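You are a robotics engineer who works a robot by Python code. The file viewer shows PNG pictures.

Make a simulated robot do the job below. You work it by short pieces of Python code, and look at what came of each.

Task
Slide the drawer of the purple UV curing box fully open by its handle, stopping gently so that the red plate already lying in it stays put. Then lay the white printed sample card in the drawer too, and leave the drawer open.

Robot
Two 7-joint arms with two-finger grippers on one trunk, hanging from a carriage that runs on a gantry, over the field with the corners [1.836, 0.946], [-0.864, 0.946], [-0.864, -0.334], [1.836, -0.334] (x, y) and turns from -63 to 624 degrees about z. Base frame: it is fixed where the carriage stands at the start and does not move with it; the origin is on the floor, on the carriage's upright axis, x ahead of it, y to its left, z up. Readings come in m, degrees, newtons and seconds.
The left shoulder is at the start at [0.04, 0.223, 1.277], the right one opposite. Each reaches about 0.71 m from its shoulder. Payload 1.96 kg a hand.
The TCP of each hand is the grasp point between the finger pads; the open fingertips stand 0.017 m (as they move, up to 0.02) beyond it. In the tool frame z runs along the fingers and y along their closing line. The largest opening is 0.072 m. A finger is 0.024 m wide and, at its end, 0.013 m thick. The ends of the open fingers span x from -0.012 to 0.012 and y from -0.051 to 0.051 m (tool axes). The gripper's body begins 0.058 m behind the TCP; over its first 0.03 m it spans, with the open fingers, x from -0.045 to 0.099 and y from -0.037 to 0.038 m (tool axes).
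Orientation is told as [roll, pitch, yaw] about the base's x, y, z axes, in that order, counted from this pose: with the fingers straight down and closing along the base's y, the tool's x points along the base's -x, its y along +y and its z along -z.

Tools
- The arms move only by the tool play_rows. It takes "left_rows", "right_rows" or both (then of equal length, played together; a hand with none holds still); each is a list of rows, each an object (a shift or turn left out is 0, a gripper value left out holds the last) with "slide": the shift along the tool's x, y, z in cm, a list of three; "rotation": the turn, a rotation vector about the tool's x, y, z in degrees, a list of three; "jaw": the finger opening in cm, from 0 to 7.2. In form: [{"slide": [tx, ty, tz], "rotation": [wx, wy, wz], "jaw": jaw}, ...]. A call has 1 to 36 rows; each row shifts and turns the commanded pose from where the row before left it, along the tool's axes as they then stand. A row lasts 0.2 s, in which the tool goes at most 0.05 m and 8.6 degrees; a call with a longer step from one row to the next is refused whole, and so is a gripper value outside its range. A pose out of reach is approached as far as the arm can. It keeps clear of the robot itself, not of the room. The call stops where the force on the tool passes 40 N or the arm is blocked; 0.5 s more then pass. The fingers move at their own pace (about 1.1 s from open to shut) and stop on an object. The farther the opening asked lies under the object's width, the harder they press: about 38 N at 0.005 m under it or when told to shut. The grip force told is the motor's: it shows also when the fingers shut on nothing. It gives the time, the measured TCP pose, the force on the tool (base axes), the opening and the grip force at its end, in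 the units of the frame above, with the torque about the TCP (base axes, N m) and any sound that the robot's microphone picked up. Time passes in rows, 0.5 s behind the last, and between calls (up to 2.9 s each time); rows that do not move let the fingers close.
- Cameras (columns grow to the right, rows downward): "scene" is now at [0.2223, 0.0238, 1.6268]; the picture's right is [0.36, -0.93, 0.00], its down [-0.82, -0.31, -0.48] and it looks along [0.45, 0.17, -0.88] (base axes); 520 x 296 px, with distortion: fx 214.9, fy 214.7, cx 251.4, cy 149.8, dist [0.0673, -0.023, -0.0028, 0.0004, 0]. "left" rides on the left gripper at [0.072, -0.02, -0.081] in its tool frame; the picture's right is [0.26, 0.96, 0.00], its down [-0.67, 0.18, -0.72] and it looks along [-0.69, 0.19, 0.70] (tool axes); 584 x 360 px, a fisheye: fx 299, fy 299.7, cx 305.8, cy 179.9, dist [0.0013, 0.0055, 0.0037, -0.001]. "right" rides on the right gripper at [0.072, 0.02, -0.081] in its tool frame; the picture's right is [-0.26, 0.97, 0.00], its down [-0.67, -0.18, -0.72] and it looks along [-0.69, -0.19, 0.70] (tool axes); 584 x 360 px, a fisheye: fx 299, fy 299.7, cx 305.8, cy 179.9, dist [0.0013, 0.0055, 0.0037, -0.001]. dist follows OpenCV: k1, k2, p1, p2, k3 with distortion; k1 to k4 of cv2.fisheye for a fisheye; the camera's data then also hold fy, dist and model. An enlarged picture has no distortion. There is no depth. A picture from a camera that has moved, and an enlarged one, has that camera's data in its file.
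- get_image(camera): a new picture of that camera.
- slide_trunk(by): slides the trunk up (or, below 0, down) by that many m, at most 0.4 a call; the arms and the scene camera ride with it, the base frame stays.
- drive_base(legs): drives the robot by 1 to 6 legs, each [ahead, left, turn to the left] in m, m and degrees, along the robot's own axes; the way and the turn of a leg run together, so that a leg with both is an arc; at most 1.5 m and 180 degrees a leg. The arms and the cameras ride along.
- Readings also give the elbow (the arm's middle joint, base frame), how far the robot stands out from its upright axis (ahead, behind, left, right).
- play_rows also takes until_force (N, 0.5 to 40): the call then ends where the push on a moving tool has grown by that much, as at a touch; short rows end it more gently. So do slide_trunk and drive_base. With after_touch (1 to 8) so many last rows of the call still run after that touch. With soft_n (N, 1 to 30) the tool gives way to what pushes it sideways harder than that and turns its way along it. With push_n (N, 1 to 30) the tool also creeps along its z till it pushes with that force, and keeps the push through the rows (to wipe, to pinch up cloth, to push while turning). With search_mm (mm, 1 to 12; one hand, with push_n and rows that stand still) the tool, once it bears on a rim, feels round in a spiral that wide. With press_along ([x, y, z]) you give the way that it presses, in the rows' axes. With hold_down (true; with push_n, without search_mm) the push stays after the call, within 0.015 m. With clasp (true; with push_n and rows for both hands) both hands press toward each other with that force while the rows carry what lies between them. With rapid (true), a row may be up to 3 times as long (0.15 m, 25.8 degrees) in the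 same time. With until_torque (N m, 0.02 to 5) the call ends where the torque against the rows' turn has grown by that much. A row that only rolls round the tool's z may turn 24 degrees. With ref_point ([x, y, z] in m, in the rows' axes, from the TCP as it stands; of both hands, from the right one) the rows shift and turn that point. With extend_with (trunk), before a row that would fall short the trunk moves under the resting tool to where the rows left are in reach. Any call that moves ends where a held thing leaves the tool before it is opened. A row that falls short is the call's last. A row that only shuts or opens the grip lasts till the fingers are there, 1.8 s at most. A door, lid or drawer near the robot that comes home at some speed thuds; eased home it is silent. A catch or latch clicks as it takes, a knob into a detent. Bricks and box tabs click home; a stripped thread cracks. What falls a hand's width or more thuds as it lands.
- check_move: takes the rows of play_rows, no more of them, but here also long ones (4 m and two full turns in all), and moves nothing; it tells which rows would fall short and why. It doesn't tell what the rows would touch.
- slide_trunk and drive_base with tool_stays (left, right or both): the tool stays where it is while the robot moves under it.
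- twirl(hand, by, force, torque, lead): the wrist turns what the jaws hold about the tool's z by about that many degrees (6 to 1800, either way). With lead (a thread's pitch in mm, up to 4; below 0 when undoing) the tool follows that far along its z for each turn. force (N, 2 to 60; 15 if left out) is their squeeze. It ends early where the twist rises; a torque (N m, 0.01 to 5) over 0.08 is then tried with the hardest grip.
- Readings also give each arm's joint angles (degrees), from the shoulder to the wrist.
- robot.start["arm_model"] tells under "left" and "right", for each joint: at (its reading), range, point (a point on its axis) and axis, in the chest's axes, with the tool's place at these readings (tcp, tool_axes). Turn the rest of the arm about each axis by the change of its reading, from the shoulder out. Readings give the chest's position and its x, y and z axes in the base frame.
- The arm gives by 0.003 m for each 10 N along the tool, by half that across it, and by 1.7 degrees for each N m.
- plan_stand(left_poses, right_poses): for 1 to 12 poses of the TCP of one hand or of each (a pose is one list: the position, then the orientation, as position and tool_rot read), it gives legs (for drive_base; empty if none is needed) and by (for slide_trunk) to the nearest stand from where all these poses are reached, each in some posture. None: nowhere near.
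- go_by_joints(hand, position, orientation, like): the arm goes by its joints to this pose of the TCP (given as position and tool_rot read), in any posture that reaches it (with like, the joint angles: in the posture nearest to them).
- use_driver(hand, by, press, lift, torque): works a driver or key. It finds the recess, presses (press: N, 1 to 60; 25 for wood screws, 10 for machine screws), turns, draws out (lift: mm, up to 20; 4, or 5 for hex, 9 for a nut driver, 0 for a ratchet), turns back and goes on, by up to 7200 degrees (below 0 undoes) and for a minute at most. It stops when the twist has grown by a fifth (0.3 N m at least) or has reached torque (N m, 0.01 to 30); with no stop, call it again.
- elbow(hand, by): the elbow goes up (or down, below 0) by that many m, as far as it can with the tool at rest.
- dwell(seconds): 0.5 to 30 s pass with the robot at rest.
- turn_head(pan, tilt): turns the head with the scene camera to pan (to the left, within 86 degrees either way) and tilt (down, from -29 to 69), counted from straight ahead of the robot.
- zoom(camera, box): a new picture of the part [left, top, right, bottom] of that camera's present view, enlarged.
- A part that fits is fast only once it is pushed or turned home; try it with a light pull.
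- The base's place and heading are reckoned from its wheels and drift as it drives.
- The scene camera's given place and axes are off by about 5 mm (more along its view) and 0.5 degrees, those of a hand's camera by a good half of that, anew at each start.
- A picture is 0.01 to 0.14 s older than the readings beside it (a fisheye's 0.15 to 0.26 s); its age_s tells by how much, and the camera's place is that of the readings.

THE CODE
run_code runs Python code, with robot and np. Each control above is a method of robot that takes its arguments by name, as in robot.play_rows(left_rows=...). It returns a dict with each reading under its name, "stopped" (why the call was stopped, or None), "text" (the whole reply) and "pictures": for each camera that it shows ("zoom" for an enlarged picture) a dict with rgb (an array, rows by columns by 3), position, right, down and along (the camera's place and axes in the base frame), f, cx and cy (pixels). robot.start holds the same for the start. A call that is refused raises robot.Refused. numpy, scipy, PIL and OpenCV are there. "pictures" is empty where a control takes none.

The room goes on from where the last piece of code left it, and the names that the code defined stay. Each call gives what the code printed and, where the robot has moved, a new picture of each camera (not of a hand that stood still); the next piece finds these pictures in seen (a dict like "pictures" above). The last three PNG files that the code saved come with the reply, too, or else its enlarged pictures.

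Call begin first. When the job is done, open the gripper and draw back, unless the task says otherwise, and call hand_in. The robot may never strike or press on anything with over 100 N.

Request:
begin()

```text
The code runs in /workdir/runs/start0.
time: 0.0
left_position: [0.4462, 0.194, 1.2169]
left_tool_rot: [0.0, 0.0, 0.0]
left_contact_force: [0.3, -0.2, 1.0]
left_ft_torque: [0.0, 0.03, 0.03]
left_width: 0.0717
left_grip_force: 0.1
left_joint angles: [150.7, -1.2, 4.9, 88.0, 3.0, -62.7, 2.2]
left_elbow: [0.1904, 0.2132, 1.4897]
right_position: [0.3993, -0.1415, 1.2813]
right_tool_rot: [0.1, 0.0, 0.0]
right_contact_force: [-0.1, 0.3, 0.9]
right_ft_torque: [0.02, -0.01, -0.02]
right_width: 0.072
right_grip_force: 0.0
right_joint angles: [147.0, 9.1, 49.3, 79.7, 78.4, -59.4, -34.6]
right_elbow: [0.1972, -0.2431, 1.486]
trunk travel left (down, up): [-0.6, 0.24]
robot x, y, heading: [0.0025, -0.0006, -0.1]
stands out: [0.492, 0.094, 0.275, 0.314]
chest position: [-0.0005, -0.0002, 1.2772]
chest axes: [[1.0, 0.0, 0.0], [0.0, 1.0, 0.0], [0.0, 0.0, 1.0]]
head pan, tilt: [20.9, 61.4]
at 0 s; pictures: scene, right, left
```

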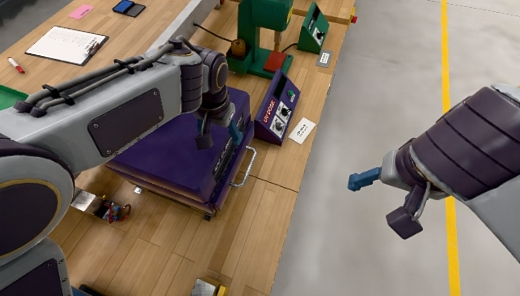

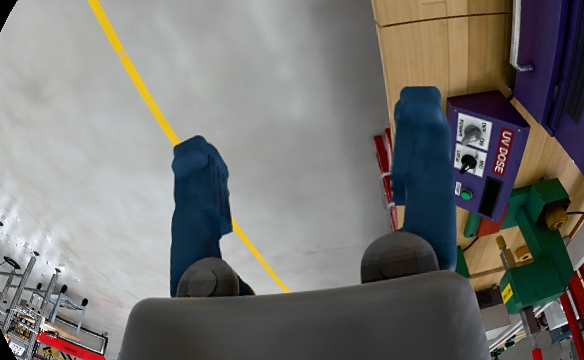

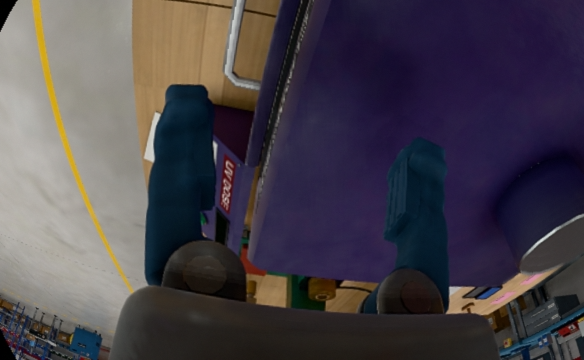

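```python
import numpy as np, cv2, json
from PIL import Image
print(robot.start.keys())
for k,v in robot.start.items():
    if k not in ('pictures','text'): print(k, v)
for c,p in robot.start['pictures'].items():
    print(c, {k:(v if k!='rgb' else v.shape) for k,v in p.items()})
z=robot.zoom(camera='scene', box=[200,60,340,220])
print(z['text'])
```

```text
dict_keys(['stopped', 'text', 'time', 'left_position', 'left_tool_rot', 'left_contact_force', 'left_ft_torque', 'left_width', 'left_grip_force', 'left_joint angles', 'left_elbow', 'right_position', 'right_tool_rot', 'right_contact_force', 'right_ft_torque', 'right_width', 'right_grip_force', 'right_joint angles', 'right_elbow', 'trunk travel left (down, up)', 'robot x, y, heading', 'stands out', 'chest position', 'chest axes', 'head pan, tilt', 'pictures', 'arm_model'])
stopped None
time 0.0
left_position [0.4462, 0.194, 1.2169]
left_tool_rot [0.0, 0.0, 0.0]
left_contact_force [0.3, -0.2, 1.0]
left_ft_torque [0.0, 0.03, 0.03]
left_width 0.0717
left_grip_force 0.1
left_joint angles [150.7, -1.2, 4.9, 88.0, 3.0, -62.7, 2.2]
left_elbow [0.1904, 0.2132, 1.4897]
right_position [0.3993, -0.1415, 1.2813]
right_tool_rot [0.1, 0.0, 0.0]
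right_contact_force [-0.1, 0.3, 0.9]
right_ft_torque [0.02, -0.01, -0.02]
right_width 0.072
right_grip_force 0.0
right_joint angles [147.0, 9.1, 49.3, 79.7, 78.4, -59.4, -34.6]
right_elbow [0.1972, -0.2431, 1.486]
trunk travel left (down, up) [-0.6, 0.24]
robot x, y, heading [0.0025, -0.0006, -0.1]
stands out [0.492, 0.094, 0.275, 0.314]
chest position [-0.0005, -0.0002, 1.2772]
chest axes [[1.0, 0.0, 0.0], [0.0, 1.0, 0.0], [0.0, 0.0, 1.0]]
head pan, tilt [20.9, 61.4]
arm_model {'left': {'at': [150.66, -1.18, 4.94, 87.99, 3.05, -62.65, 2.19], 'range': [[-66.0, 170.0], [-23.0, 147.0], [-147.0, 147.0], [2.0, 144.0], [-84.0, 84.0], [-115.0, 115.0], [-172.0, 172.0]], 'point': [[0.04, 0.1579, 0.0], [0.04, 0.2227, 0.0], [0.0783, 0.2211, 0.0682], [0.1918, 0.2149, 0.2135], [0.3849, 0.1967, 0.1446], [0.4465, 0.1944, 0.1127], [0.4465, 0.1944, 0.0577]], 'axis': [[0.0, -1.0, 0.0], [-0.8717, 0.0, 0.4901], [-0.49, 0.0205, -0.8715], [0.0851, 0.9961, -0.0244], [0.4592, -0.0175, 0.8882], [-0.038, -0.9993, 0.0], [0.0001, 0.0, 1.0]], 'slides': [False, False, False, False, False, False, False], 'tcp': [0.4465, 0.1944, -0.0603], 'tool_axes': [[-1.0, -0.0001, 0.0001], [-0.0001, 1.0, 0.0], [-0.0001, 0.0, -1.0]]}, 'right': {'at': [146.99, 9.07, 49.33, 79.67, 78.42, -59.36, -34.57], 'range': [[-66.0, 170.0], [-23.0, 147.0], [-147.0, 147.0], [2.0, 144.0], [-84.0, 84.0], [-115.0, 115.0], [-172.0, 172.0]], 'point': [[0.04, -0.1579, 0.0], [0.04, -0.2227, 0.0], [0.0821, -0.235, 0.0648], [0.1972, -0.243, 0.2087], [0.3512, -0.1065, 0.2118], [0.4004, -0.1403, 0.1764], [0.4004, -0.1403, 0.1214]], 'axis': [[0.0, -1.0, 0.0], [0.8386, 0.0, -0.5447], [0.5379, -0.1577, 0.8281], [-0.5801, 0.6435, 0.4994], [-0.4196, 0.2894, -0.8604], [-0.5675, -0.8234, -0.0002], [0.0, 0.0003, -1.0]], 'slides': [False, False, False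, False, False, False, False], 'tcp': [0.4004, -0.1403, 0.0034], 'tool_axes': [[-1.0, 0.0, 0.0], [0.0, 1.0, 0.0003], [0.0, 0.0003, -1.0]]}}
scene {'position': array([0.2223, 0.0238, 1.6268]), 'right': array([ 0.3569, -0.9342,  0.    ]), 'down': array([-0.8201, -0.3133, -0.4788]), 'along': array([ 0.4473,  0.1709, -0.8779]), 'f': 214.9, 'cx': 251.4, 'cy': 149.8, 'fy': 214.7, 'dist': array([ 0.0673, -0.023 , -0.0028,  0.0004,  0.    ]), 'model': 'radial', 'age_s': 0.044, 'rgb': (296, 520, 3)}
right {'position': array([ 0.3306, -0.1209,  1.3613]), 'right': array([0.2611, 0.9653, 0.0033]), 'down': array([ 0.6744, -0.1849,  0.7149]), 'along': array([ 0.6906, -0.1845, -0.6994]), 'f': 299.0, 'cx': 305.8, 'cy': 179.9, 'fy': 299.7, 'dist': array([ 0.0013,  0.0055,  0.0037, -0.001 ]), 'model': 'fisheye', 'age_s': 0.216, 'rgb': (360, 584, 3)}
left {'position': array([0.3744, 0.1762, 1.2984]), 'right': array([-2.614e-01,  9.652e-01, -9.000e-04]), 'down': array([0.6744, 0.1833, 0.7152]), 'along': array([ 0.6905,  0.1863, -0.699 ]), 'f': 299.0, 'cx': 305.8, 'cy': 179.9, 'fy': 299.7, 'dist': array([ 0.0013,  0.0055,  0.0037, -0.001 ]), 'model': 'fisheye', 'age_s': 0.185, 'rgb': (360, 584, 3)}
1.86 times; it has an f, cx and cy of its own
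at 0 s; pictures: 002_zoom.png
```

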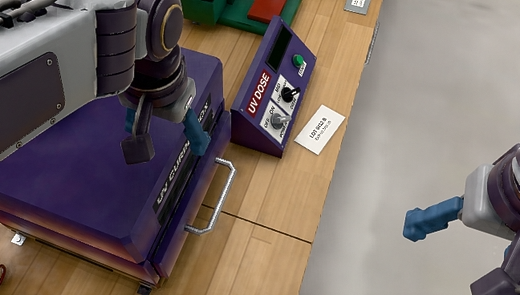

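```python
from scipy.spatial.transform import Rotation as Rot
def ray(p,u,v):
    fx=p['f']; fy=p.get('fy',fx); K=np.array([[fx,0,p['cx']],[0,fy,p['cy']],[0,0,1.]])
    m=p.get('model',None); pt=np.array([[[u,v]]],float)
    if m=='fisheye': xy=cv2.fisheye.undistortPoints(pt,K,np.array(p['dist'],float))[0,0]
    elif m=='radial': xy=cv2.undistortPoints(pt,K,np.array(p['dist'],float))[0,0]
    else: xy=np.array([(u-p['cx'])/fx,(v-p['cy'])/fy])
    d=xy[0]*np.array(p['right'])+xy[1]*np.array(p['down'])+np.array(p['along'])
    return np.array(p['position'],float), d/np.linalg.norm(d)
def proj(p,X):
    X=np.atleast_2d(np.array(X,float))-np.array(p['position'])
    C=np.stack([X@np.array(p['right']),X@np.array(p['down']),X@np.array(p['along'])],1)
    fx=p['f']; fy=p.get('fy',fx); K=np.array([[fx,0,p['cx']],[0,fy,p['cy']],[0,0,1.]])
    m=p.get('model',None)
    if m=='fisheye': return cv2.fisheye.projectPoints(C[None],np.zeros(3),np.zeros(3),K,np.array(p['dist'],float))[0][0]
    if m=='radial': return cv2.projectPoints(C,np.zeros(3),np.zeros(3),K,np.array(p['dist'],float))[0][:,0]
    return np.stack([fx*C[:,0]/C[:,2]+p['cx'],fy*C[:,1]/C[:,2]+p['cy']],1)
def onz(p,u,v,z):
    o,d=ray(p,u,v); return o+d*(z-o[2])/d[2]
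def tri(*obs):
    A=np.zeros((3,3));b=np.zeros(3);R=[]
    for p,u,v in obs:
        o,d=ray(p,u,v);M=np.eye(3)-np.outer(d,d);A+=M;b+=M@o;R.append((o,M))
    X=np.linalg.solve(A,b)
    return X.round(4),[round(float(np.linalg.norm(M@(X-o))),4) for o,M in R]
def save(p,name,s=2):
    im=Image.fromarray(np.asarray(p['rgb']).astype(np.uint8)); im=im.resize((im.width*s,im.height*s),Image.LANCZOS); im.save(name)
P0=robot.start['pictures']
zs=robot.zoom(camera='scene', box=[215,105,325,195])['pictures']['zoom']
zl=robot.zoom(camera='left', box=[120,0,320,200])['pictures']['zoom']
zr=robot.zoom(camera='right', box=[400,0,584,200])['pictures']['zoom']
for z in (zs,zl,zr): print({k:(v if k!='rgb' else v.shape) for k,v in z.items()})
```

```text
{'position': array([0.2223, 0.0238, 1.6268]), 'right': array([ 0.3569, -0.9342,  0.    ]), 'down': array([-0.8201, -0.3133, -0.4788]), 'along': array([ 0.4473,  0.1709, -0.8779]), 'f': 707.0, 'cx': 199.5, 'cy': 146.6, 'age_s': 0.044, 'rgb': (295, 520, 3)}
{'position': array([0.3744, 0.1762, 1.2984]), 'right': array([-2.614e-01,  9.652e-01, -9.000e-04]), 'down': array([0.6744, 0.1833, 0.7152]), 'along': array([ 0.6905,  0.1863, -0.699 ]), 'f': 657.2, 'cx': 548.3, 'cy': 531.2, 'age_s': 0.185, 'rgb': (584, 584, 3)}
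{'position': array([ 0.3306, -0.1209,  1.3613]), 'right': array([0.2611, 0.9653, 0.0033]), 'down': array([ 0.6744, -0.1849,  0.7149]), 'along': array([ 0.6906, -0.1845, -0.6994]), 'f': 451.4, 'cx': -147.4, 'cy': 506.1, 'age_s': 0.216, 'rgb': (584, 584, 3)}
at 0 s; pictures: 003_zoom.png, 004_zoom.png, 005_zoom.png
```

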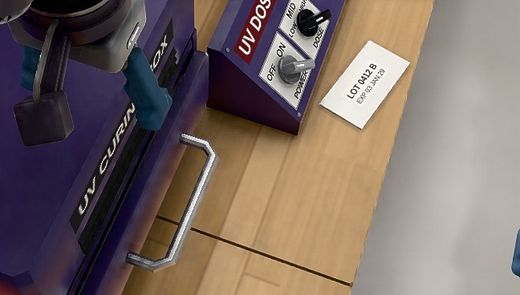

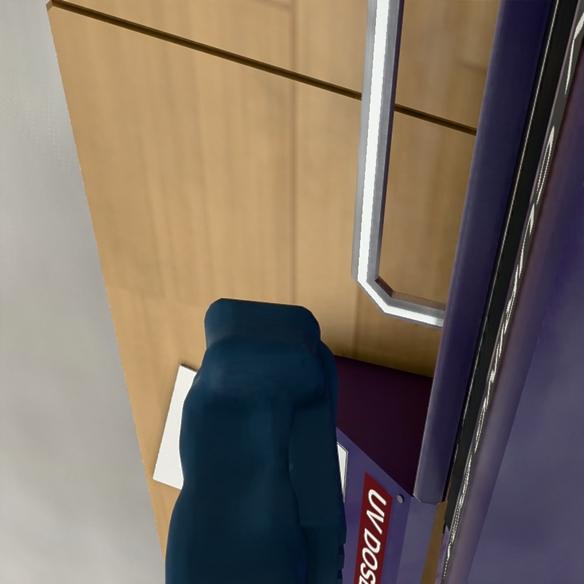

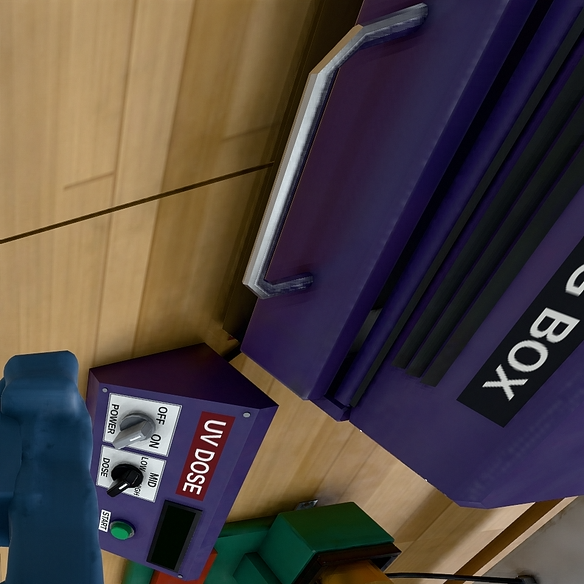

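```python
print('bar far',tri((zs,213,156),(zl,364,280),(zr,252,284)))
print('root far',tri((zs,185,138),(zl,443,318),(zr,308,282)))
print('bar near',tri((zs,172,260),(zr,318,72)))
print('root near',tri((zs,130,258),(zr,420,15)))
print('groove edge',tri((zs,352,286),(zl,48,4)))
print('card1',tri((zs,361,128),(zl,180,364)))
print('card2',tri((zs,409,62),(zl,153,479)))
print('ctrl corner', tri((zs,298,133),(zr,88,368)))
print('ctrl top', tri((zs,208,48),(zr,277,406)))
```

```text
bar far (array([0.5257, 0.1293, 1.0145]), [0.0041, 0.0035, 0.0012])
root far (array([0.5327, 0.1642, 1.0181]), [0.0062, 0.0048, 0.0021])
bar near (array([0.4101, 0.1225, 1.0224]), [0.0032, 0.0032])
root near (array([0.3971, 0.1569, 1.0298]), [0.0023, 0.0023])
groove edge (array([ 0.4888, -0.0443,  0.8987]), [0.0048, 0.0048])
card1 (array([ 0.6809, -0.0058,  0.8989]), [0.0038, 0.0038])
card2 (array([ 0.7936, -0.0375,  0.903 ]), [0.0026, 0.0026])
ctrl corner (array([0.6394, 0.063 , 0.9124]), [0.0041, 0.0041])
ctrl top (array([0.6349, 0.173 , 1.0328]), [0.0016, 0.0016])
at 0 s; pictures: none, as the robot has not moved
```

```python
def brief(r,h=None):
    ks=['stopped','time']
    for hh in (['left','right'] if h is None else [h]):
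        ks+=[hh+'_'+k for k in ('position','tool_rot','contact_force','ft_torque','width','grip_force','joint angles','elbow')]
    ks+=['robot x, y, heading','chest position']
    for k in ks:
        if k in r: print(' ',k,r[k])
    for k in r:
        if 'sound' in k or 'mean' in k: print(' ',k,r[k])
r=robot.turn_head(pan=10,tilt=35); print(r['text']); 
a=robot.get_image(camera='scene')['pictures']['scene']; save(a,'a.png')
r=robot.turn_head(pan=60,tilt=50)
a=robot.get_image(camera='scene')['pictures']['scene']; save(a,'b.png')
r=robot.turn_head(pan=10,tilt=58)
```

```text
time: 1.3
left_position: [0.4462, 0.194, 1.2168]
left_tool_rot: [0.0, 0.0, 0.0]
left_contact_force: [-0.3, 0.5, -0.5]
left_ft_torque: [0.03, -0.04, 0.01]
left_width: 0.0717
left_grip_force: 0.2
left_joint angles: [150.7, -1.2, 4.9, 88.0, 3.0, -62.7, 2.2]
left_elbow: [0.1904, 0.2132, 1.4897]
right_position: [0.3993, -0.1415, 1.2813]
right_tool_rot: [0.1, 0.0, 0.0]
right_contact_force: [-0.7, 0.0, -1.6]
right_ft_torque: [-0.02, 0.03, -0.01]
right_width: 0.072
right_grip_force: 0.1
right_joint angles: [147.0, 9.1, 49.3, 79.7, 78.4, -59.4, -34.6]
right_elbow: [0.1972, -0.2431, 1.486]
trunk travel left (down, up): [-0.6, 0.24]
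robot x, y, heading: [0.0025, -0.0006, -0.1]
stands out: [0.491, 0.094, 0.275, 0.314]
chest position: [-0.0005, -0.0002, 1.2772]
chest axes: [[1.0, 0.0, 0.0], [0.0, 1.0, 0.0], [0.0, 0.0, 1.0]]
head pan, tilt: [10.1, 35.1]
at 4 s; pictures: scene, a.png, b.png
```

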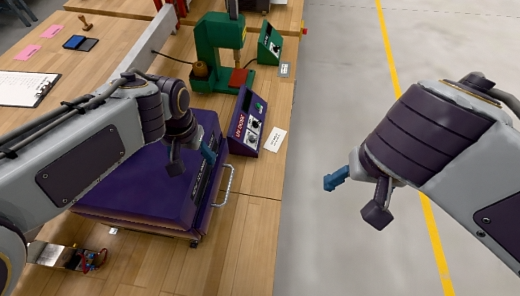

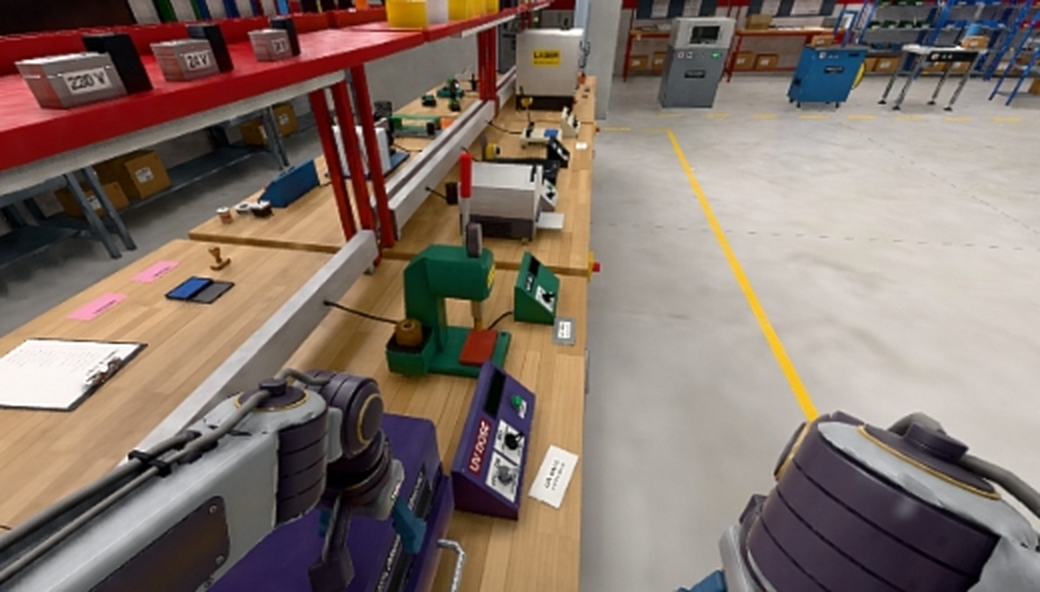

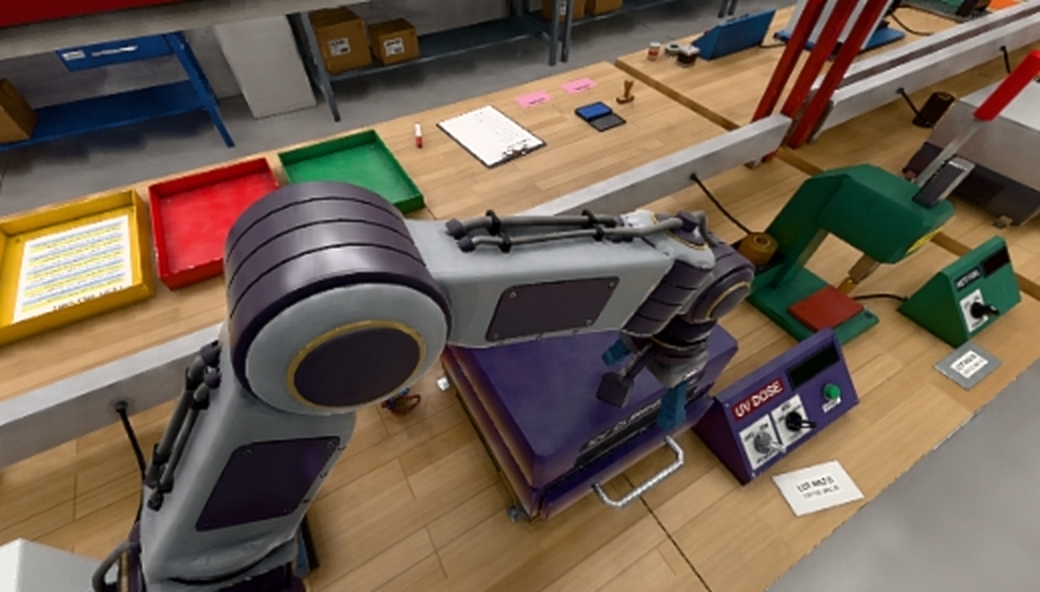

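```python
S1=seen['scene']
print(proj(S1,[[0.74,0.0,0.9]]))
u,v=proj(S1,[[0.74,0.0,0.9]])[0]
zc=robot.zoom(camera='scene',box=[int(u-40),int(v-24),int(u+40),int(v+24)])['pictures']['zoom']; save(zc,'c.png')
r=robot.turn_head(pan=85,tilt=69)
a=robot.get_image(camera='scene')['pictures']['scene']; save(a,'a.png'); S2=a
r=robot.turn_head(pan=-70,tilt=60)
a=robot.get_image(camera='scene')['pictures']['scene']; save(a,'b.png')
r=robot.turn_head(pan=10,tilt=58)
```

```text
[[275.9763806  141.16343137]]
at 11 s; pictures: scene, c.png, a.png, b.png
```

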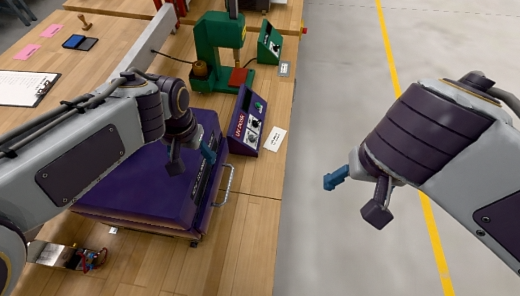

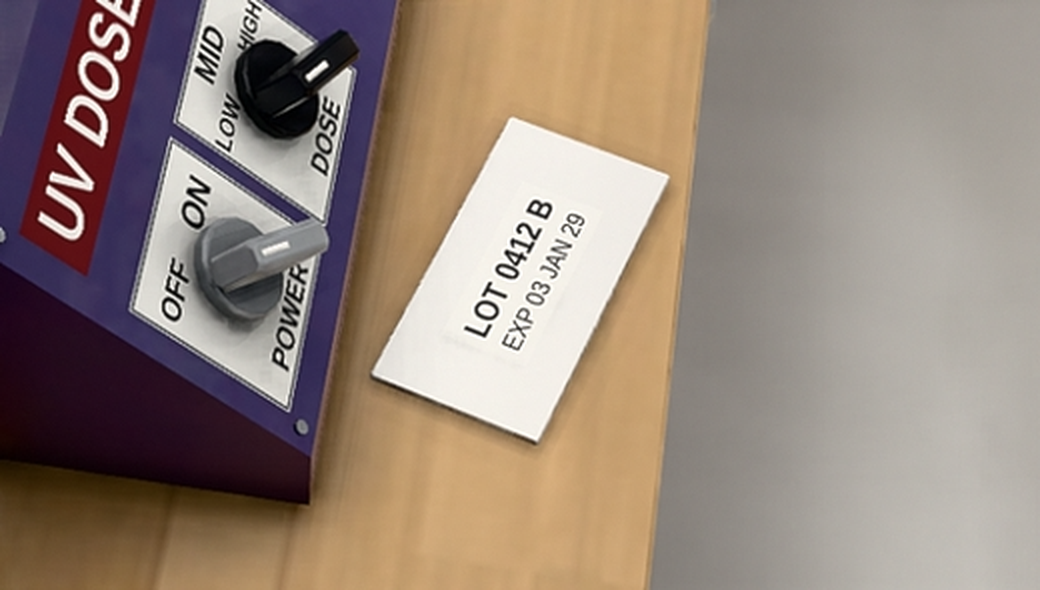

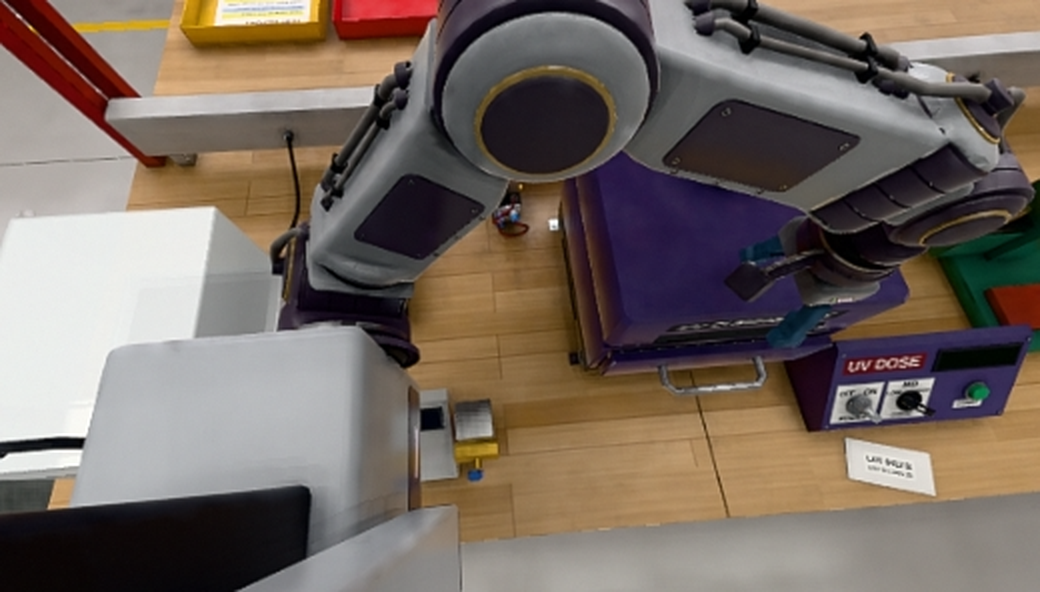

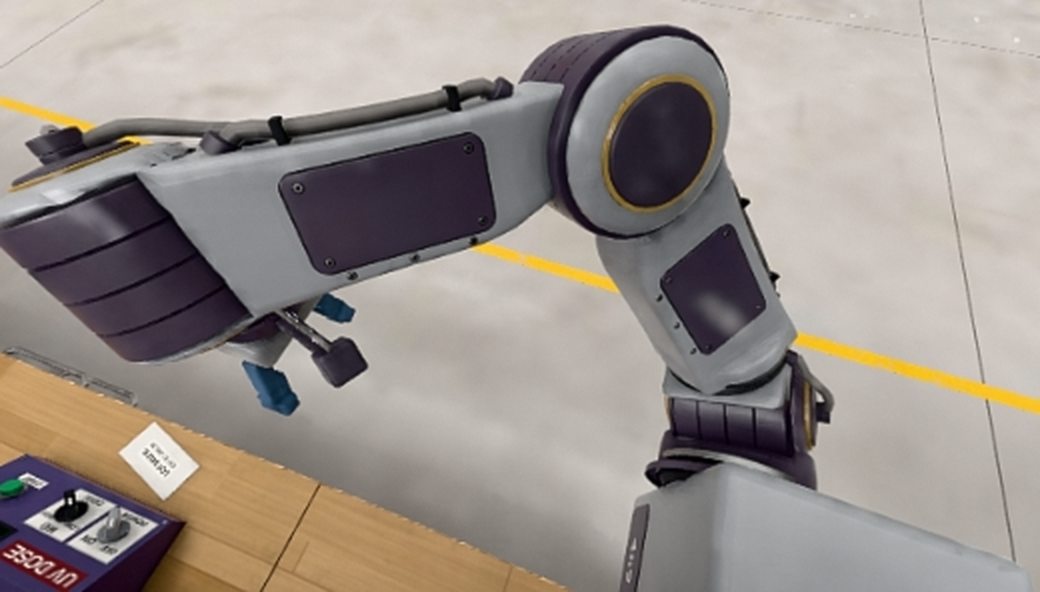

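```python
C=[onz(zc,u/2,v/2,0.902) for u,v in [(372,374),(512,118),(669,177),(538,440)]]
for c in C: print(c.round(4))
for i in range(4): print(np.linalg.norm(C[i]-C[(i+1)%4]).round(4))
print('edge',onz(zc,712/2,10/2,0.9),onz(zc,648/2,580/2,0.9))
print('ctrl',onz(zc,308/2,502/2,0.9))
print(robot.plan_stand.__doc__)
```

```text
[0.699  0.0486 0.902 ]
[0.8123 0.0161 0.902 ]
[ 0.7962 -0.04    0.902 ]
[ 0.6833 -0.0078  0.902 ]
0.1179
0.0583
0.1174
0.0585
edge [ 0.87521651 -0.04879412  0.9       ] [ 0.63958684 -0.04747049  0.9       ]
ctrl [0.64883618 0.06162061 0.9       ]
None
at 11 s; pictures: none, as the robot has not moved
```

```python
r=robot.drive_base(legs=[[0,-0.25,0]]); brief(r)
r=robot.turn_head(pan=45,tilt=55)
```

```text
stopped None
  time 13.1
  left_position [0.4473, -0.0533, 1.2174]
  left_tool_rot [0.0, 0.0, 0.0]
  left_contact_force [-0.1, -0.2, 0.0]
  left_ft_torque [-0.02, -0.01, -0.01]
  left_width 0.0717
  left_grip_force 0.1
  left_joint angles [150.7, -1.2, 4.9, 88.0, 3.0, -62.7, 2.2]
  left_elbow [0.1923, -0.0322, 1.4912]
  right_position [0.4007, -0.3877, 1.2806]
  right_tool_rot [0.1, 0.0, 0.0]
  right_contact_force [0.3, -0.4, 0.4]
  right_ft_torque [0.03, -0.02, 0.02]
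  right_width 0.072
  right_grip_force 0.1
  right_joint angles [147.0, 9.1, 49.3, 79.7, 78.4, -59.4, -34.6]
  right_elbow [0.1967, -0.4891, 1.4862]
  robot x, y, heading [-0.0002, -0.2501, 0.1]
  chest position [0.0009, -0.2476, 1.2772]
at 14 s; pictures: scene, right, left
```

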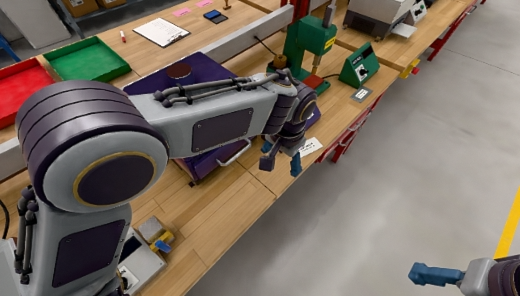

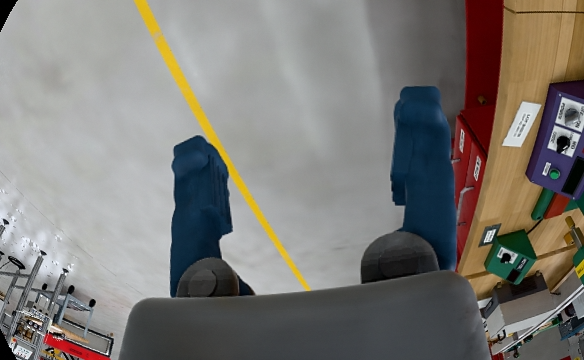

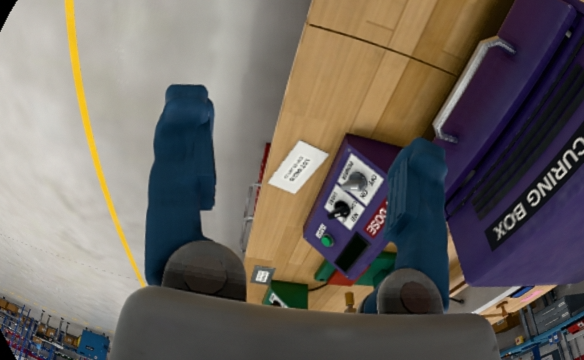

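```python
L1=seen['left']
R0=np.diag([-1.,1,-1])
def RM(rpy): return Rot.from_euler('xyz',rpy,degrees=True).as_matrix()@R0
def RPY(R): return Rot.from_matrix(R@R0.T).as_euler('xyz',degrees=True)
state={}
def upd(r):
    for h in ('left','right'):
        if h+'_position' in r: state[h]=(np.array(r[h+'_position'],float),RM(r[h+'_tool_rot']))
    state['r']=r
    return r
upd(r)
def mkrows(p0,Ra,way,step=0.03,rstep=6,jaw=None):
    rows=[];p=np.array(p0,float);R=Ra
    for (p1,rpy) in way:
        p1=np.array(p1,float);R1=R if rpy is None else RM(rpy)
        rv=Rot.from_matrix(R.T@R1).as_rotvec()
        n=int(max(1,np.ceil(np.linalg.norm(p1-p)/step-1e-9),np.ceil(np.degrees(np.linalg.norm(rv))/rstep-1e-9)))
        d=(p1-p)/n
        for i in range(n):
            row={'slide':(R.T@d*100).tolist(),'rotation':np.degrees(rv/n).tolist()}
            if jaw is not None: row['jaw']=jaw
            rows.append(row); R=R@Rot.from_rotvec(rv/n).as_matrix()
        p=p1
    return rows
def go(h,way,step=0.03,rstep=6,jaw=None,hold=0,show=True,**kw):
    rows=mkrows(*state[h],way,step,rstep,jaw)+[{'slide':[0,0,0]}]*hold
    assert len(rows)<=36,len(rows)
    r=upd(robot.play_rows(**{h+'_rows':rows},**kw))
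    if show: brief(r,h)
    return r
def chk(h,way):
    rows=mkrows(*state[h],way,10,360)
    r=robot.check_move(**{h+'_rows':rows}); print(r['text']); return r
for a in (60,75,90):
    print(a); chk('left',[([0.468,0.0,1.08],[a,0,0]),([0.468,0.126,1.018],None),([0.468,-0.15,1.018],None)])
```

```text
60
left hand would fall short: row 1, 3 (row 1: joint 2, 5 at its end (1 is at the shoulder); short by 0.007 m and 3.0 degrees; another posture of the arm reaches the last pose; with extend_with the robot looks for a place from which the rows are in reach)
75
left hand would fall short: row 1, 2, 3 (row 1: joint 2, 5 at its end (1 is at the shoulder); short by 0.04 m and 21.0 degrees; no clear posture reaches the last pose from here; with extend_with the robot looks for a place from which the rows are in reach)
90
left hand would fall short: row 1, 2, 3 (row 1: joint 2, 5 at its end (1 is at the shoulder); short by 0.061 m and 38.0 degrees; no clear posture reaches the last pose from here; it does with the tool turned by [-21.0, 0.0, -21.0] degrees about the base axes; with extend_with the robot looks for a place from which the rows are in reach)
at 14 s; pictures: scene
```

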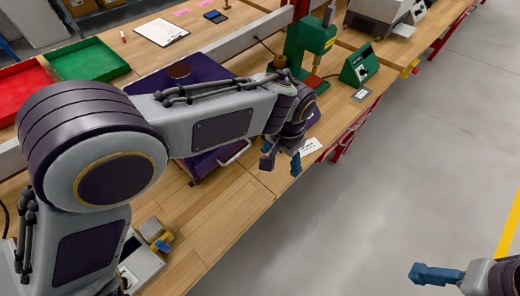

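```python
zl2=robot.zoom(camera='left', box=[410,10,570,170])['pictures']['zoom']
for a in (45,70):
  for h in ('left','right'):
    poses=[[0.468,y,1.018,a,0,0] for y in (0.126,0.0,-0.15)]
    print(a,h,robot.plan_stand(**{h+'_poses':poses})['text'])
```

```text
45 left legs: [[0.075, -0.0834, 0.0]]
by: 0.0
45 right legs: [[0.15, 0.225, 0.0]]
by: 0.0
70 left legs: [[0.075, -0.0834, 0.0], [0.0, 0.0, -15.0]]
by: 0.0
70 right legs: [[0.15, 0.225, 0.0]]
by: 0.0
at 14 s; pictures: scene, 026_zoom.png
```

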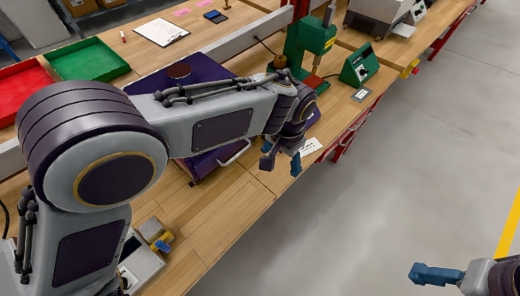

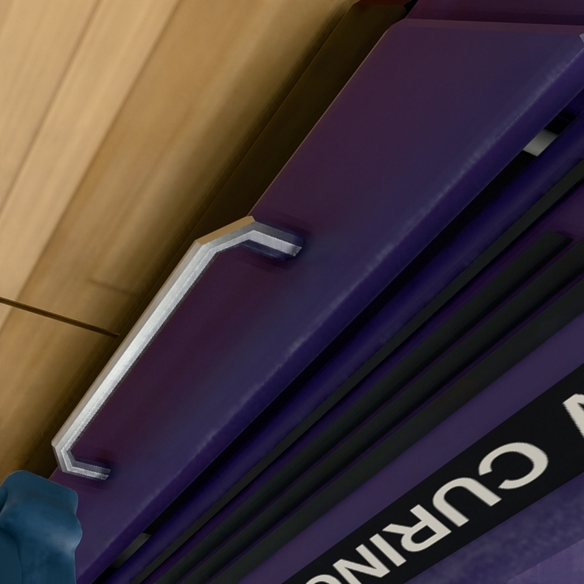

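```python
print('bar far',tri((zl,366,281),(zl2,60,447)))
print('bend far',tri((zl,387,305),(zl2,68,466)))
print('root far',tri((zl,443,318),(zl2,108,471)))
print('bar near',tri((zs,172,260),(zr,318,72),(zl2,207,247)))
print('root near',tri((zs,130,258),(zr,420,15),(zl2,298,245)))
print('bar near',tri((zr,318,72),(zl2,207,247)))
from scipy.optimize import least_squares
AM=robot.start['arm_model']
def fk(h,q,pts=False):
    m=AM[h]; R=np.eye(3); t=np.zeros(3); P=[]
    for i in range(7):
        p=np.array(m['point'][i]); a=np.array(m['axis'][i]); a=a/np.linalg.norm(a)
        P.append(R@p+t)
        Ri=Rot.from_rotvec(a*np.radians(q[i]-m['at'][i])).as_matrix()
        t=R@(p-Ri@p)+t; R=R@Ri
    T=np.array(m['tool_axes']).T
    return (R@np.array(m['tcp'])+t, R@T, P) if pts else (R@np.array(m['tcp'])+t, R@T)
print(fk('left',AM['left']['at']))
def ik(h,chest,head,pos,rpy,q0=None,w=0.02):
    Rz=Rot.from_euler('z',head,degrees=True).as_matrix()
    p=Rz.T@(np.array(pos)-np.array(chest)); R=Rz.T@RM(rpy)
    rg=np.array(AM[h]['range']); mid=rg.mean(1); half=(rg[:,1]-rg[:,0])/2
    q0=np.clip(np.array(AM[h]['at'] if q0 is None else q0),rg[:,0]+.1,rg[:,1]-.1)
    def f(q):
        a,b=fk(h,q); return np.r_[(a-p)*100,Rot.from_matrix(R.T@b).as_rotvec()*20,w*(q-q0)/30, 0.1*((q-mid)/half)**5]
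    s=least_squares(f,q0,bounds=(rg[:,0],rg[:,1]))
    e=f(s.x); P=fk(h,s.x,True)[2]
    return s.x.round(0),round(np.linalg.norm(e[:6]),2),(Rz@P[3]+chest).round(2),round(float(np.min(half-abs(s.x-mid))),0)
for h,ch,hd in [('left',[0.05,-0.334,1.277],0),('left',[0.1,-0.334,1.277],0),('right',[0.1,-0.05,1.277],0),('right',[0.15,-0.2,1.277],30),('right',[0.3,-0.334,1.277],60)]:
  for a in (30,45,65):
    q=None;print(h,ch,hd,a)
    for y in (0.126,0,-0.14):
        q,e,el,mg=ik(h,np.array(ch),hd,[0.468,y,1.018],[a,0,0],q); print('   ',q,e,el,mg)
```

```text
bar far (array([0.5221, 0.1321, 1.0153]), [0.0001, 0.0001])
bend far (array([0.5303, 0.1425, 1.0187]), [0.0011, 0.0011])
root far (array([0.5274, 0.1679, 1.0208]), [0.0001, 0.0001])
bar near (array([0.4068, 0.1205, 1.0294]), [0.0044, 0.0036, 0.0033])
root near (array([0.3948, 0.1551, 1.0347]), [0.0033, 0.0025, 0.0025])
bar near (array([0.4015, 0.1052, 1.049 ]), [0.0024, 0.0024])
(array([ 0.4465,  0.1944, -0.0603]), array([[-1.e+00, -1.e-04, -1.e-04],
       [-1.e-04,  1.e+00,  0.e+00],
       [ 1.e-04,  0.e+00, -1.e+00]]))
left [0.05, -0.334, 1.277] 0 30
    [118.   7. -19.  88.  17. -22. -22.] 0.0 [ 0.33 -0.07  1.38] 30.0
    [121.   2.   6.  95.  39. -22. -16.] 0.0 [ 0.33 -0.1   1.39] 25.0
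    [115.  -8.  29.  85.  61. -28. -11.] 0.0 [ 0.33 -0.16  1.36] 15.0
left [0.05, -0.334, 1.277] 0 45
    [112.   1. -14.  87.  34. -17. -19.] 0.0 [ 0.34 -0.1   1.35] 24.0
    [113.  -4.  11.  89.  58. -20. -15.] 0.0 [ 0.34 -0.13  1.35] 19.0
    [107. -20.  23.  72.  74. -32. -16.] 0.0 [ 0.33 -0.21  1.32] 3.0
left [0.05, -0.334, 1.277] 0 65
    [ 99.  -5. -12.  79.  55. -15. -15.] 0.0 [ 0.35 -0.13  1.29] 18.0
    [ 99. -16.   3.  76.  72. -23. -16.] 0.0 [ 0.34 -0.19  1.29] 7.0
    [101. -23.  22.  70.  84. -25. -17.] 3.69 [ 0.33 -0.22  1.3 ] 0.0
left [0.1, -0.334, 1.277] 0 30
    [124.   8. -20. 102.  17. -12. -22.] 0.0 [ 0.37 -0.07  1.4 ] 31.0
    [127.   4.   7. 110.  39. -14. -10.] 0.0 [ 0.37 -0.1   1.41] 27.0
    [120.  -5.  33. 102.  59. -23.   0.] 0.0 [ 0.38 -0.15  1.39] 18.0
left [0.1, -0.334, 1.277] 0 45
    [117.   3. -13. 102.  34.  -7. -15.] 0.0 [ 0.38 -0.09  1.37] 26.0
    [118.  -2.  13. 105.  57. -13.  -6.] 0.0 [ 0.38 -0.13  1.38] 21.0
    [113. -17.  30.  91.  72. -27.  -2.] 0.0 [ 0.38 -0.2   1.35] 6.0
left [0.1, -0.334, 1.277] 0 65
    [104.  -4.  -9.  95.  56.  -7.  -7.] 0.0 [ 0.4  -0.12  1.31] 19.0
    [104. -15.   9.  94.  72. -18.  -3.] 0.0 [ 0.39 -0.18  1.31] 8.0
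    [105. -23.  26.  84.  84. -26.  -6.] 2.95 [ 0.37 -0.22  1.31] 0.0
right [0.1, -0.05, 1.277] 0 30
    [ 90. -14.  75.  64.  47. -11.  -6.] 0.0 [ 0.39 -0.18  1.27] 9.0
    [93. 14. 73. 95. 44. -6. -7.] 0.0 [ 0.4  -0.31  1.28] 37.0
    [ 98.  41.  67. 109.  43. -11. -20.] 0.0 [ 0.35 -0.42  1.3 ] 35.0
right [0.1, -0.05, 1.277] 0 45
    [85. -3. 75. 76. 30. -7. -9.] 0.0 [ 0.4  -0.23  1.25] 20.0
    [ 88.  23.  72.  99.  28.  -7. -14.] 0.0 [ 0.39 -0.35  1.26] 45.0
    [ 92.  49.  66. 108.  29. -18. -28.] 0.0 [ 0.33 -0.45  1.27] 36.0
right [0.1, -0.05, 1.277] 0 65
    [ 73.   6.  77.  79.  10.  -9. -20.] 0.0 [ 0.39 -0.27  1.19] 29.0
    [ 76.  31.  73.  97.   9. -15. -25.] 0.0 [ 0.37 -0.38  1.21] 47.0
    [ 80.  54.  68. 102.  11. -31. -34.] 0.0 [ 0.31 -0.47  1.24] 42.0
right [0.15, -0.2, 1.277] 30 30
    [92. -7. 74. 67. 46.  1. 17.] 0.0 [ 0.49 -0.19  1.28] 16.0
    [ 96.  19.  71. 108.  45.  13.  24.] 0.0 [ 0.55 -0.3   1.29] 36.0
    [ 95.  51.  68. 135.  46.  20.  14.] 0.0 [ 0.55 -0.44  1.28] 9.0
right [0.15, -0.2, 1.277] 30 45
    [88.  4. 71. 82. 28. 13. 13.] 0.0 [ 0.52 -0.23  1.26] 27.0
    [ 90.  29.  67. 115.  24.  23.  10.] 0.0 [ 0.56 -0.34  1.27] 29.0
    [ 88.  64.  62. 137.  21.  22. -10.] 0.0 [ 0.52 -0.5   1.26] 7.0
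right [0.15, -0.2, 1.277] 30 65
    [76. 12. 70. 87. -1. 18. -6.] 0.0 [ 0.53 -0.27  1.2 ] 35.0
    [ 76.  38.  63. 115. -10.  22. -18.] 0.0 [ 0.55 -0.39  1.21] 29.0
    [ 75.  70.  54. 133. -13.   8. -36.] 0.0 [ 0.5  -0.53  1.23] 11.0
right [0.3, -0.334, 1.277] 60 30
    [92. -9. 73. 62. 53. 11. 41.] 0.0 [ 0.58 -0.16  1.28] 14.0
    [101.   6.  67. 108.  56.  25.  69.] 0.0 [ 0.64 -0.19  1.32] 28.0
    [113.  -1.  58. 143.  61.  39. 108.] 0.0 [ 0.61 -0.18  1.36] 1.0
right [0.3, -0.334, 1.277] 60 45
    [88.  0. 72. 79. 39. 31. 40.] 0.0 [ 0.62 -0.17  1.26] 23.0
    [ 91.  13.  70. 116.  51.  49.  62.] 0.0 [ 0.67 -0.2   1.27] 28.0
    [108. -23.  48. 144.  84.  58. 148.] 0.95 [ 0.52 -0.15  1.33] 0.0
right [0.3, -0.334, 1.277] 60 65
    [81.  7. 63. 87.  2. 48. 19.] 0.0 [ 0.65 -0.19  1.23] 30.0
    [ 95.   8.  37. 119. -26.  70.  16.] 0.0 [ 0.66 -0.19  1.28] 25.0
    [ 94.  -0.  35. 143.  25. 104.  72.] 0.0 [ 0.63 -0.18  1.27] 1.0
at 14 s; pictures: none, as the robot has not moved
```

```python
r=go('left',[([0.42,0.04,1.32],[0,0,0])])
r=upd(robot.drive_base(legs=[[0.1,0.17,0]])); brief(r)
r=robot.turn_head(pan=15,tilt=66)
chk('right',[([0.465,-0.03,1.12],[65,0,0]),([0.465,0.06,1.05],None),([0.465,0.13,1.018],None),([0.465,-0.15,1.018],None)])
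```

```text
stopped None
  time 15.9
  left_position [0.418, 0.0406, 1.3197]
  left_tool_rot [-0.1, -0.1, 0.0]
  left_contact_force [-0.4, -0.8, 0.7]
  left_ft_torque [-0.05, 0.0, 0.01]
  left_width 0.0717
  left_grip_force 0.0
  left_joint angles [161.5, 3.3, -9.2, 81.7, 0.4, -79.5, -10.2]
  left_elbow [0.1497, -0.0038, 1.5133]
  robot x, y, heading [-0.0002, -0.2506, 0.1]
  chest position [0.0009, -0.2481, 1.2772]
  stopped None
  time 17.6
  left_position [0.5159, 0.2091, 1.3188]
  left_tool_rot [0.0, 0.0, 0.1]
  left_contact_force [0.0, 1.1, 1.0]
  left_ft_torque [0.03, -0.01, 0.0]
  left_width 0.0717
  left_grip_force 0.1
  left_joint angles [161.4, 3.2, -9.2, 81.5, 0.4, -79.6, -10.2]
  left_elbow [0.2451, 0.1584, 1.514]
  right_position [0.4981, -0.2203, 1.2813]
  right_tool_rot [0.1, 0.0, 0.1]
  right_contact_force [-0.1, -0.2, -0.1]
  right_ft_torque [0.0, -0.01, -0.01]
  right_width 0.072
  right_grip_force 0.0
  right_joint angles [147.0, 9.1, 49.3, 79.7, 78.4, -59.4, -34.6]
  right_elbow [0.2955, -0.3225, 1.4875]
  robot x, y, heading [0.0996, -0.077, 0.1]
  chest position [0.0969, -0.0805, 1.2757]
every row is in reach
at 19 s; pictures: scene, right, left
```

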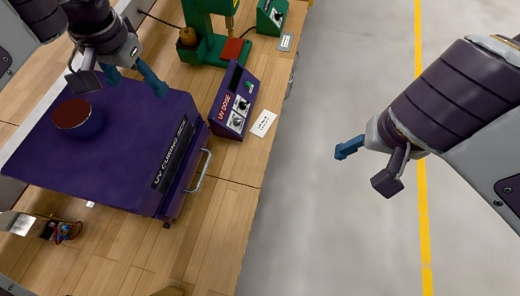

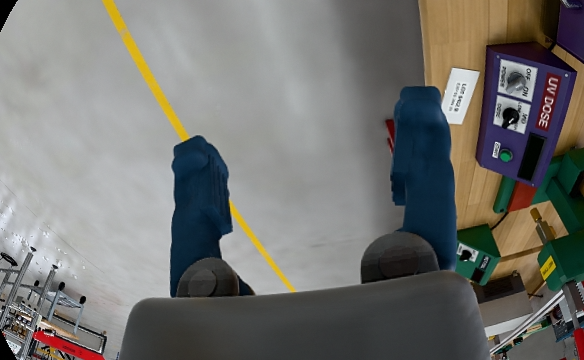

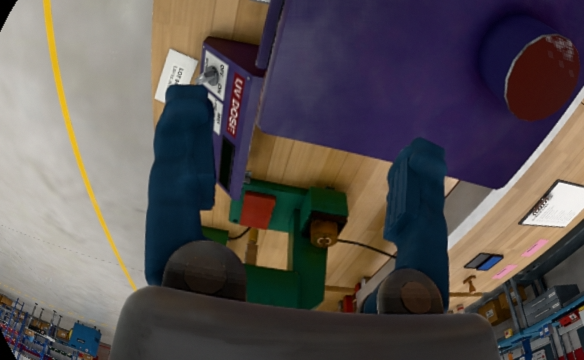

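```python
S3=seen['scene']
r=go('right',[([0.465,-0.03,1.12],[65,0,0]),([0.465,0.035,1.06],None)],step=0.025,rstep=5,jaw=4.5)
Ra=robot.get_image(camera='right')['pictures']['right']; save(Ra,'a.png')
```

```text
stopped None
  time 22.9
  right_position [0.4654, 0.0366, 1.0584]
  right_tool_rot [64.9, 0.2, 0.0]
  right_contact_force [-0.2, 0.6, 0.6]
  right_ft_torque [0.0, 0.03, 0.02]
  right_width 0.0449
  right_grip_force 0.0
  right_joint angles [82.1, 19.3, 73.2, 94.8, 8.7, -9.3, -14.5]
  right_elbow [0.3873, -0.3647, 1.2335]
  robot x, y, heading [0.0999, -0.0766, 0.1]
  chest position [0.098, -0.0809, 1.2762]
at 23 s; pictures: scene, right, a.png
```

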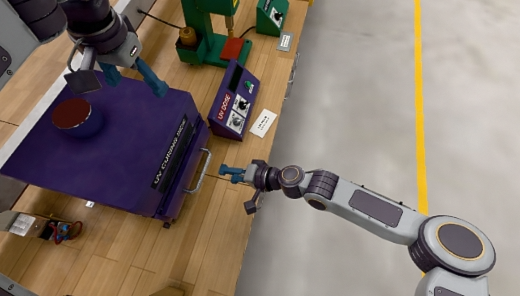

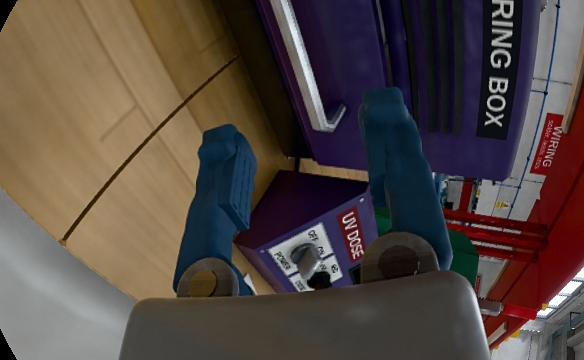

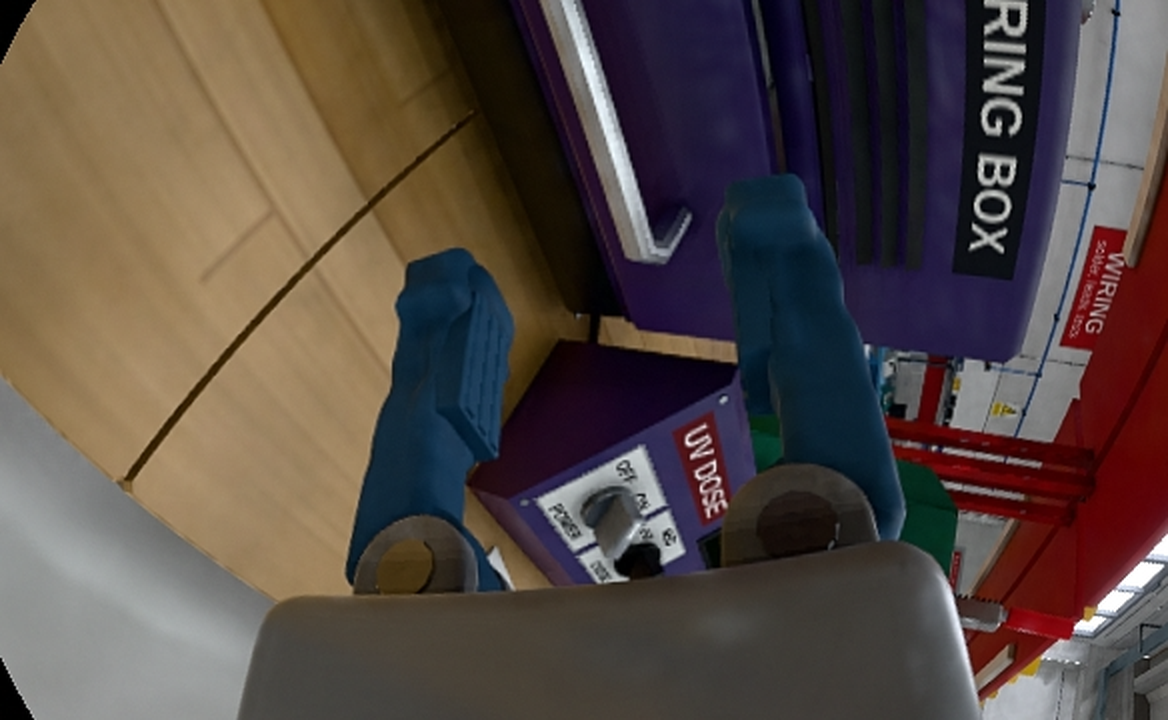

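```python
zs2=robot.zoom(camera='scene', box=[160,135,270,200])['pictures']['zoom']; save(zs2,'a.png')
print(proj(Ra,[[0.5221,0.1321,1.0153],[0.5274,0.1679,1.0208],[0.465,0.1321,1.0153]])*2)
print(proj(zs2,[[0.5221,0.1321,1.0153],[0.5274,0.1679,1.0208],[0.41,0.1321,1.0153],state['right'][0]])*2)
```

```text
[[652.39727538 244.30157155]
 [698.15665335 203.9413682 ]
 [612.2682955  106.77212799]]
[[441.88300122 183.83622947]
 [343.54290684 137.627628  ]
 [318.91641157 503.81549107]
 [651.29867378 375.76118972]]
at 23 s; pictures: a.png
```

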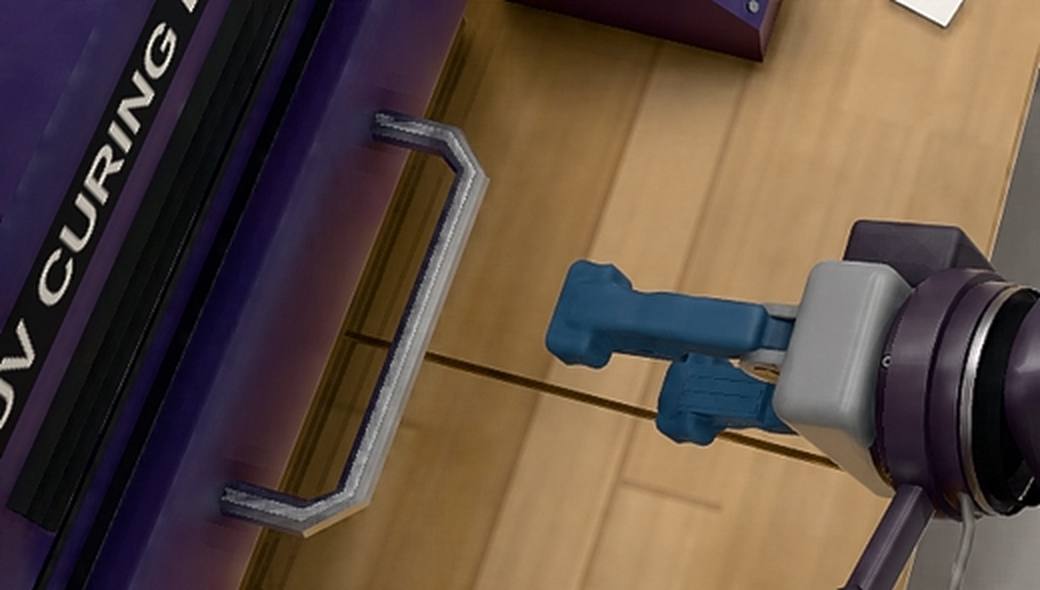

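```python
def plane(p,a,b):
    o,d1=ray(p,*a);_,d2=ray(p,*b);n=np.cross(d1,d2);return o,n/np.linalg.norm(n)
def lineatx(pls,x):
    A=np.array([n[1:] for o,n in pls]);b=np.array([n@o-n[0]*x for o,n in pls]);s=np.linalg.lstsq(A,b,rcond=None)[0];return np.r_[x,s].round(4)
p1=plane(Ra,(563/2,0),(641/2,240/2))
for db in ((0,0),(3,18)):
    p2=plane(zs2,((470+db[0])/2,(178+db[1])/2),((352+db[0])/2,(498+db[1])/2))
    print([lineatx([p1,p2],x) for x in (0.42,0.465,0.52)])
    print(tri((Ra,643/2,246/2),(zs2,(470+db[0])/2,(178+db[1])/2)), tri((Ra,684/2,214/2),(zs2,(377+db[0])/2,(127+db[1])/2)))
    print(onz(zs2,(470+db[0])/2,(178+db[1])/2,1.017),onz(zs2,(352+db[0])/2,(498+db[1])/2,1.017))
```

```text
[array([0.42  , 0.1227, 1.0158]), array([0.465 , 0.123 , 1.0161]), array([0.52  , 0.1233, 1.0166])]
(array([0.5239, 0.1266, 1.0135]), [0.004, 0.004]) (array([0.533 , 0.1622, 1.0155]), [0.0034, 0.0034])
[0.52599954 0.1232476  1.017     ] [0.41417474 0.12230437 1.017     ]
[array([0.42  , 0.1191, 1.0181]), array([0.465 , 0.1193, 1.0185]), array([0.52  , 0.1195, 1.019 ])]
(array([0.518 , 0.1215, 1.017 ]), [0.0026, 0.0026]) (array([0.5274, 0.157 , 1.0184]), [0.0018, 0.0018])
[0.52012561 0.12009217 1.017     ] [0.40911315 0.11936322 1.017     ]
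at 23 s; pictures: none, as the robot has not moved
```

```python
H=np.array([0.465,0.121,1.017]); tz=RM([65,0,0])[:,2]
r=go('right',[(H-0.04*tz,[65,0,0])],step=0.015,jaw=3.6)
r=go('right',[(H,[65,0,0])],step=0.004,until_force=4)
Rb=robot.get_image(camera='right')['pictures']['right']; save(Rb,'a.png')
zs3=robot.zoom(camera='scene', box=[160,135,270,200])['pictures']['zoom']; save(zs3,'b.png')
print(proj(Rb,[state['right'][0]])*2)
```

```text
stopped None
  time 24.1
  right_position [0.4632, 0.0839, 1.0345]
  right_tool_rot [64.9, 0.2, 0.1]
  right_contact_force [0.5, 0.6, 0.9]
  right_ft_torque [0.0, -0.01, 0.01]
  right_width 0.0359
  right_grip_force 0.0
  right_joint angles [78.3, 8.5, 72.3, 84.1, 6.9, -8.7, -14.7]
  right_elbow [0.3903, -0.3145, 1.2127]
  robot x, y, heading [0.0999, -0.0766, 0.1]
  chest position [0.098, -0.0808, 1.2762]
  stopped None
  time 26.7
  right_position [0.4676, 0.1209, 1.0168]
  right_tool_rot [65.0, -0.3, 0.1]
  right_contact_force [-0.5, -0.2, 0.5]
  right_ft_torque [-0.01, 0.02, 0.02]
  right_width 0.0359
  right_grip_force 0.1
  right_joint angles [75.2, -0.4, 71.5, 72.5, 5.7, -10.7, -15.3]
  right_elbow [0.388, -0.2751, 1.2023]
  robot x, y, heading [0.0999, -0.0766, 0.1]
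  chest position [0.098, -0.0808, 1.2762]
[[608.90328501 313.21792947]]
at 27 s; pictures: scene, right, a.png, b.png
```

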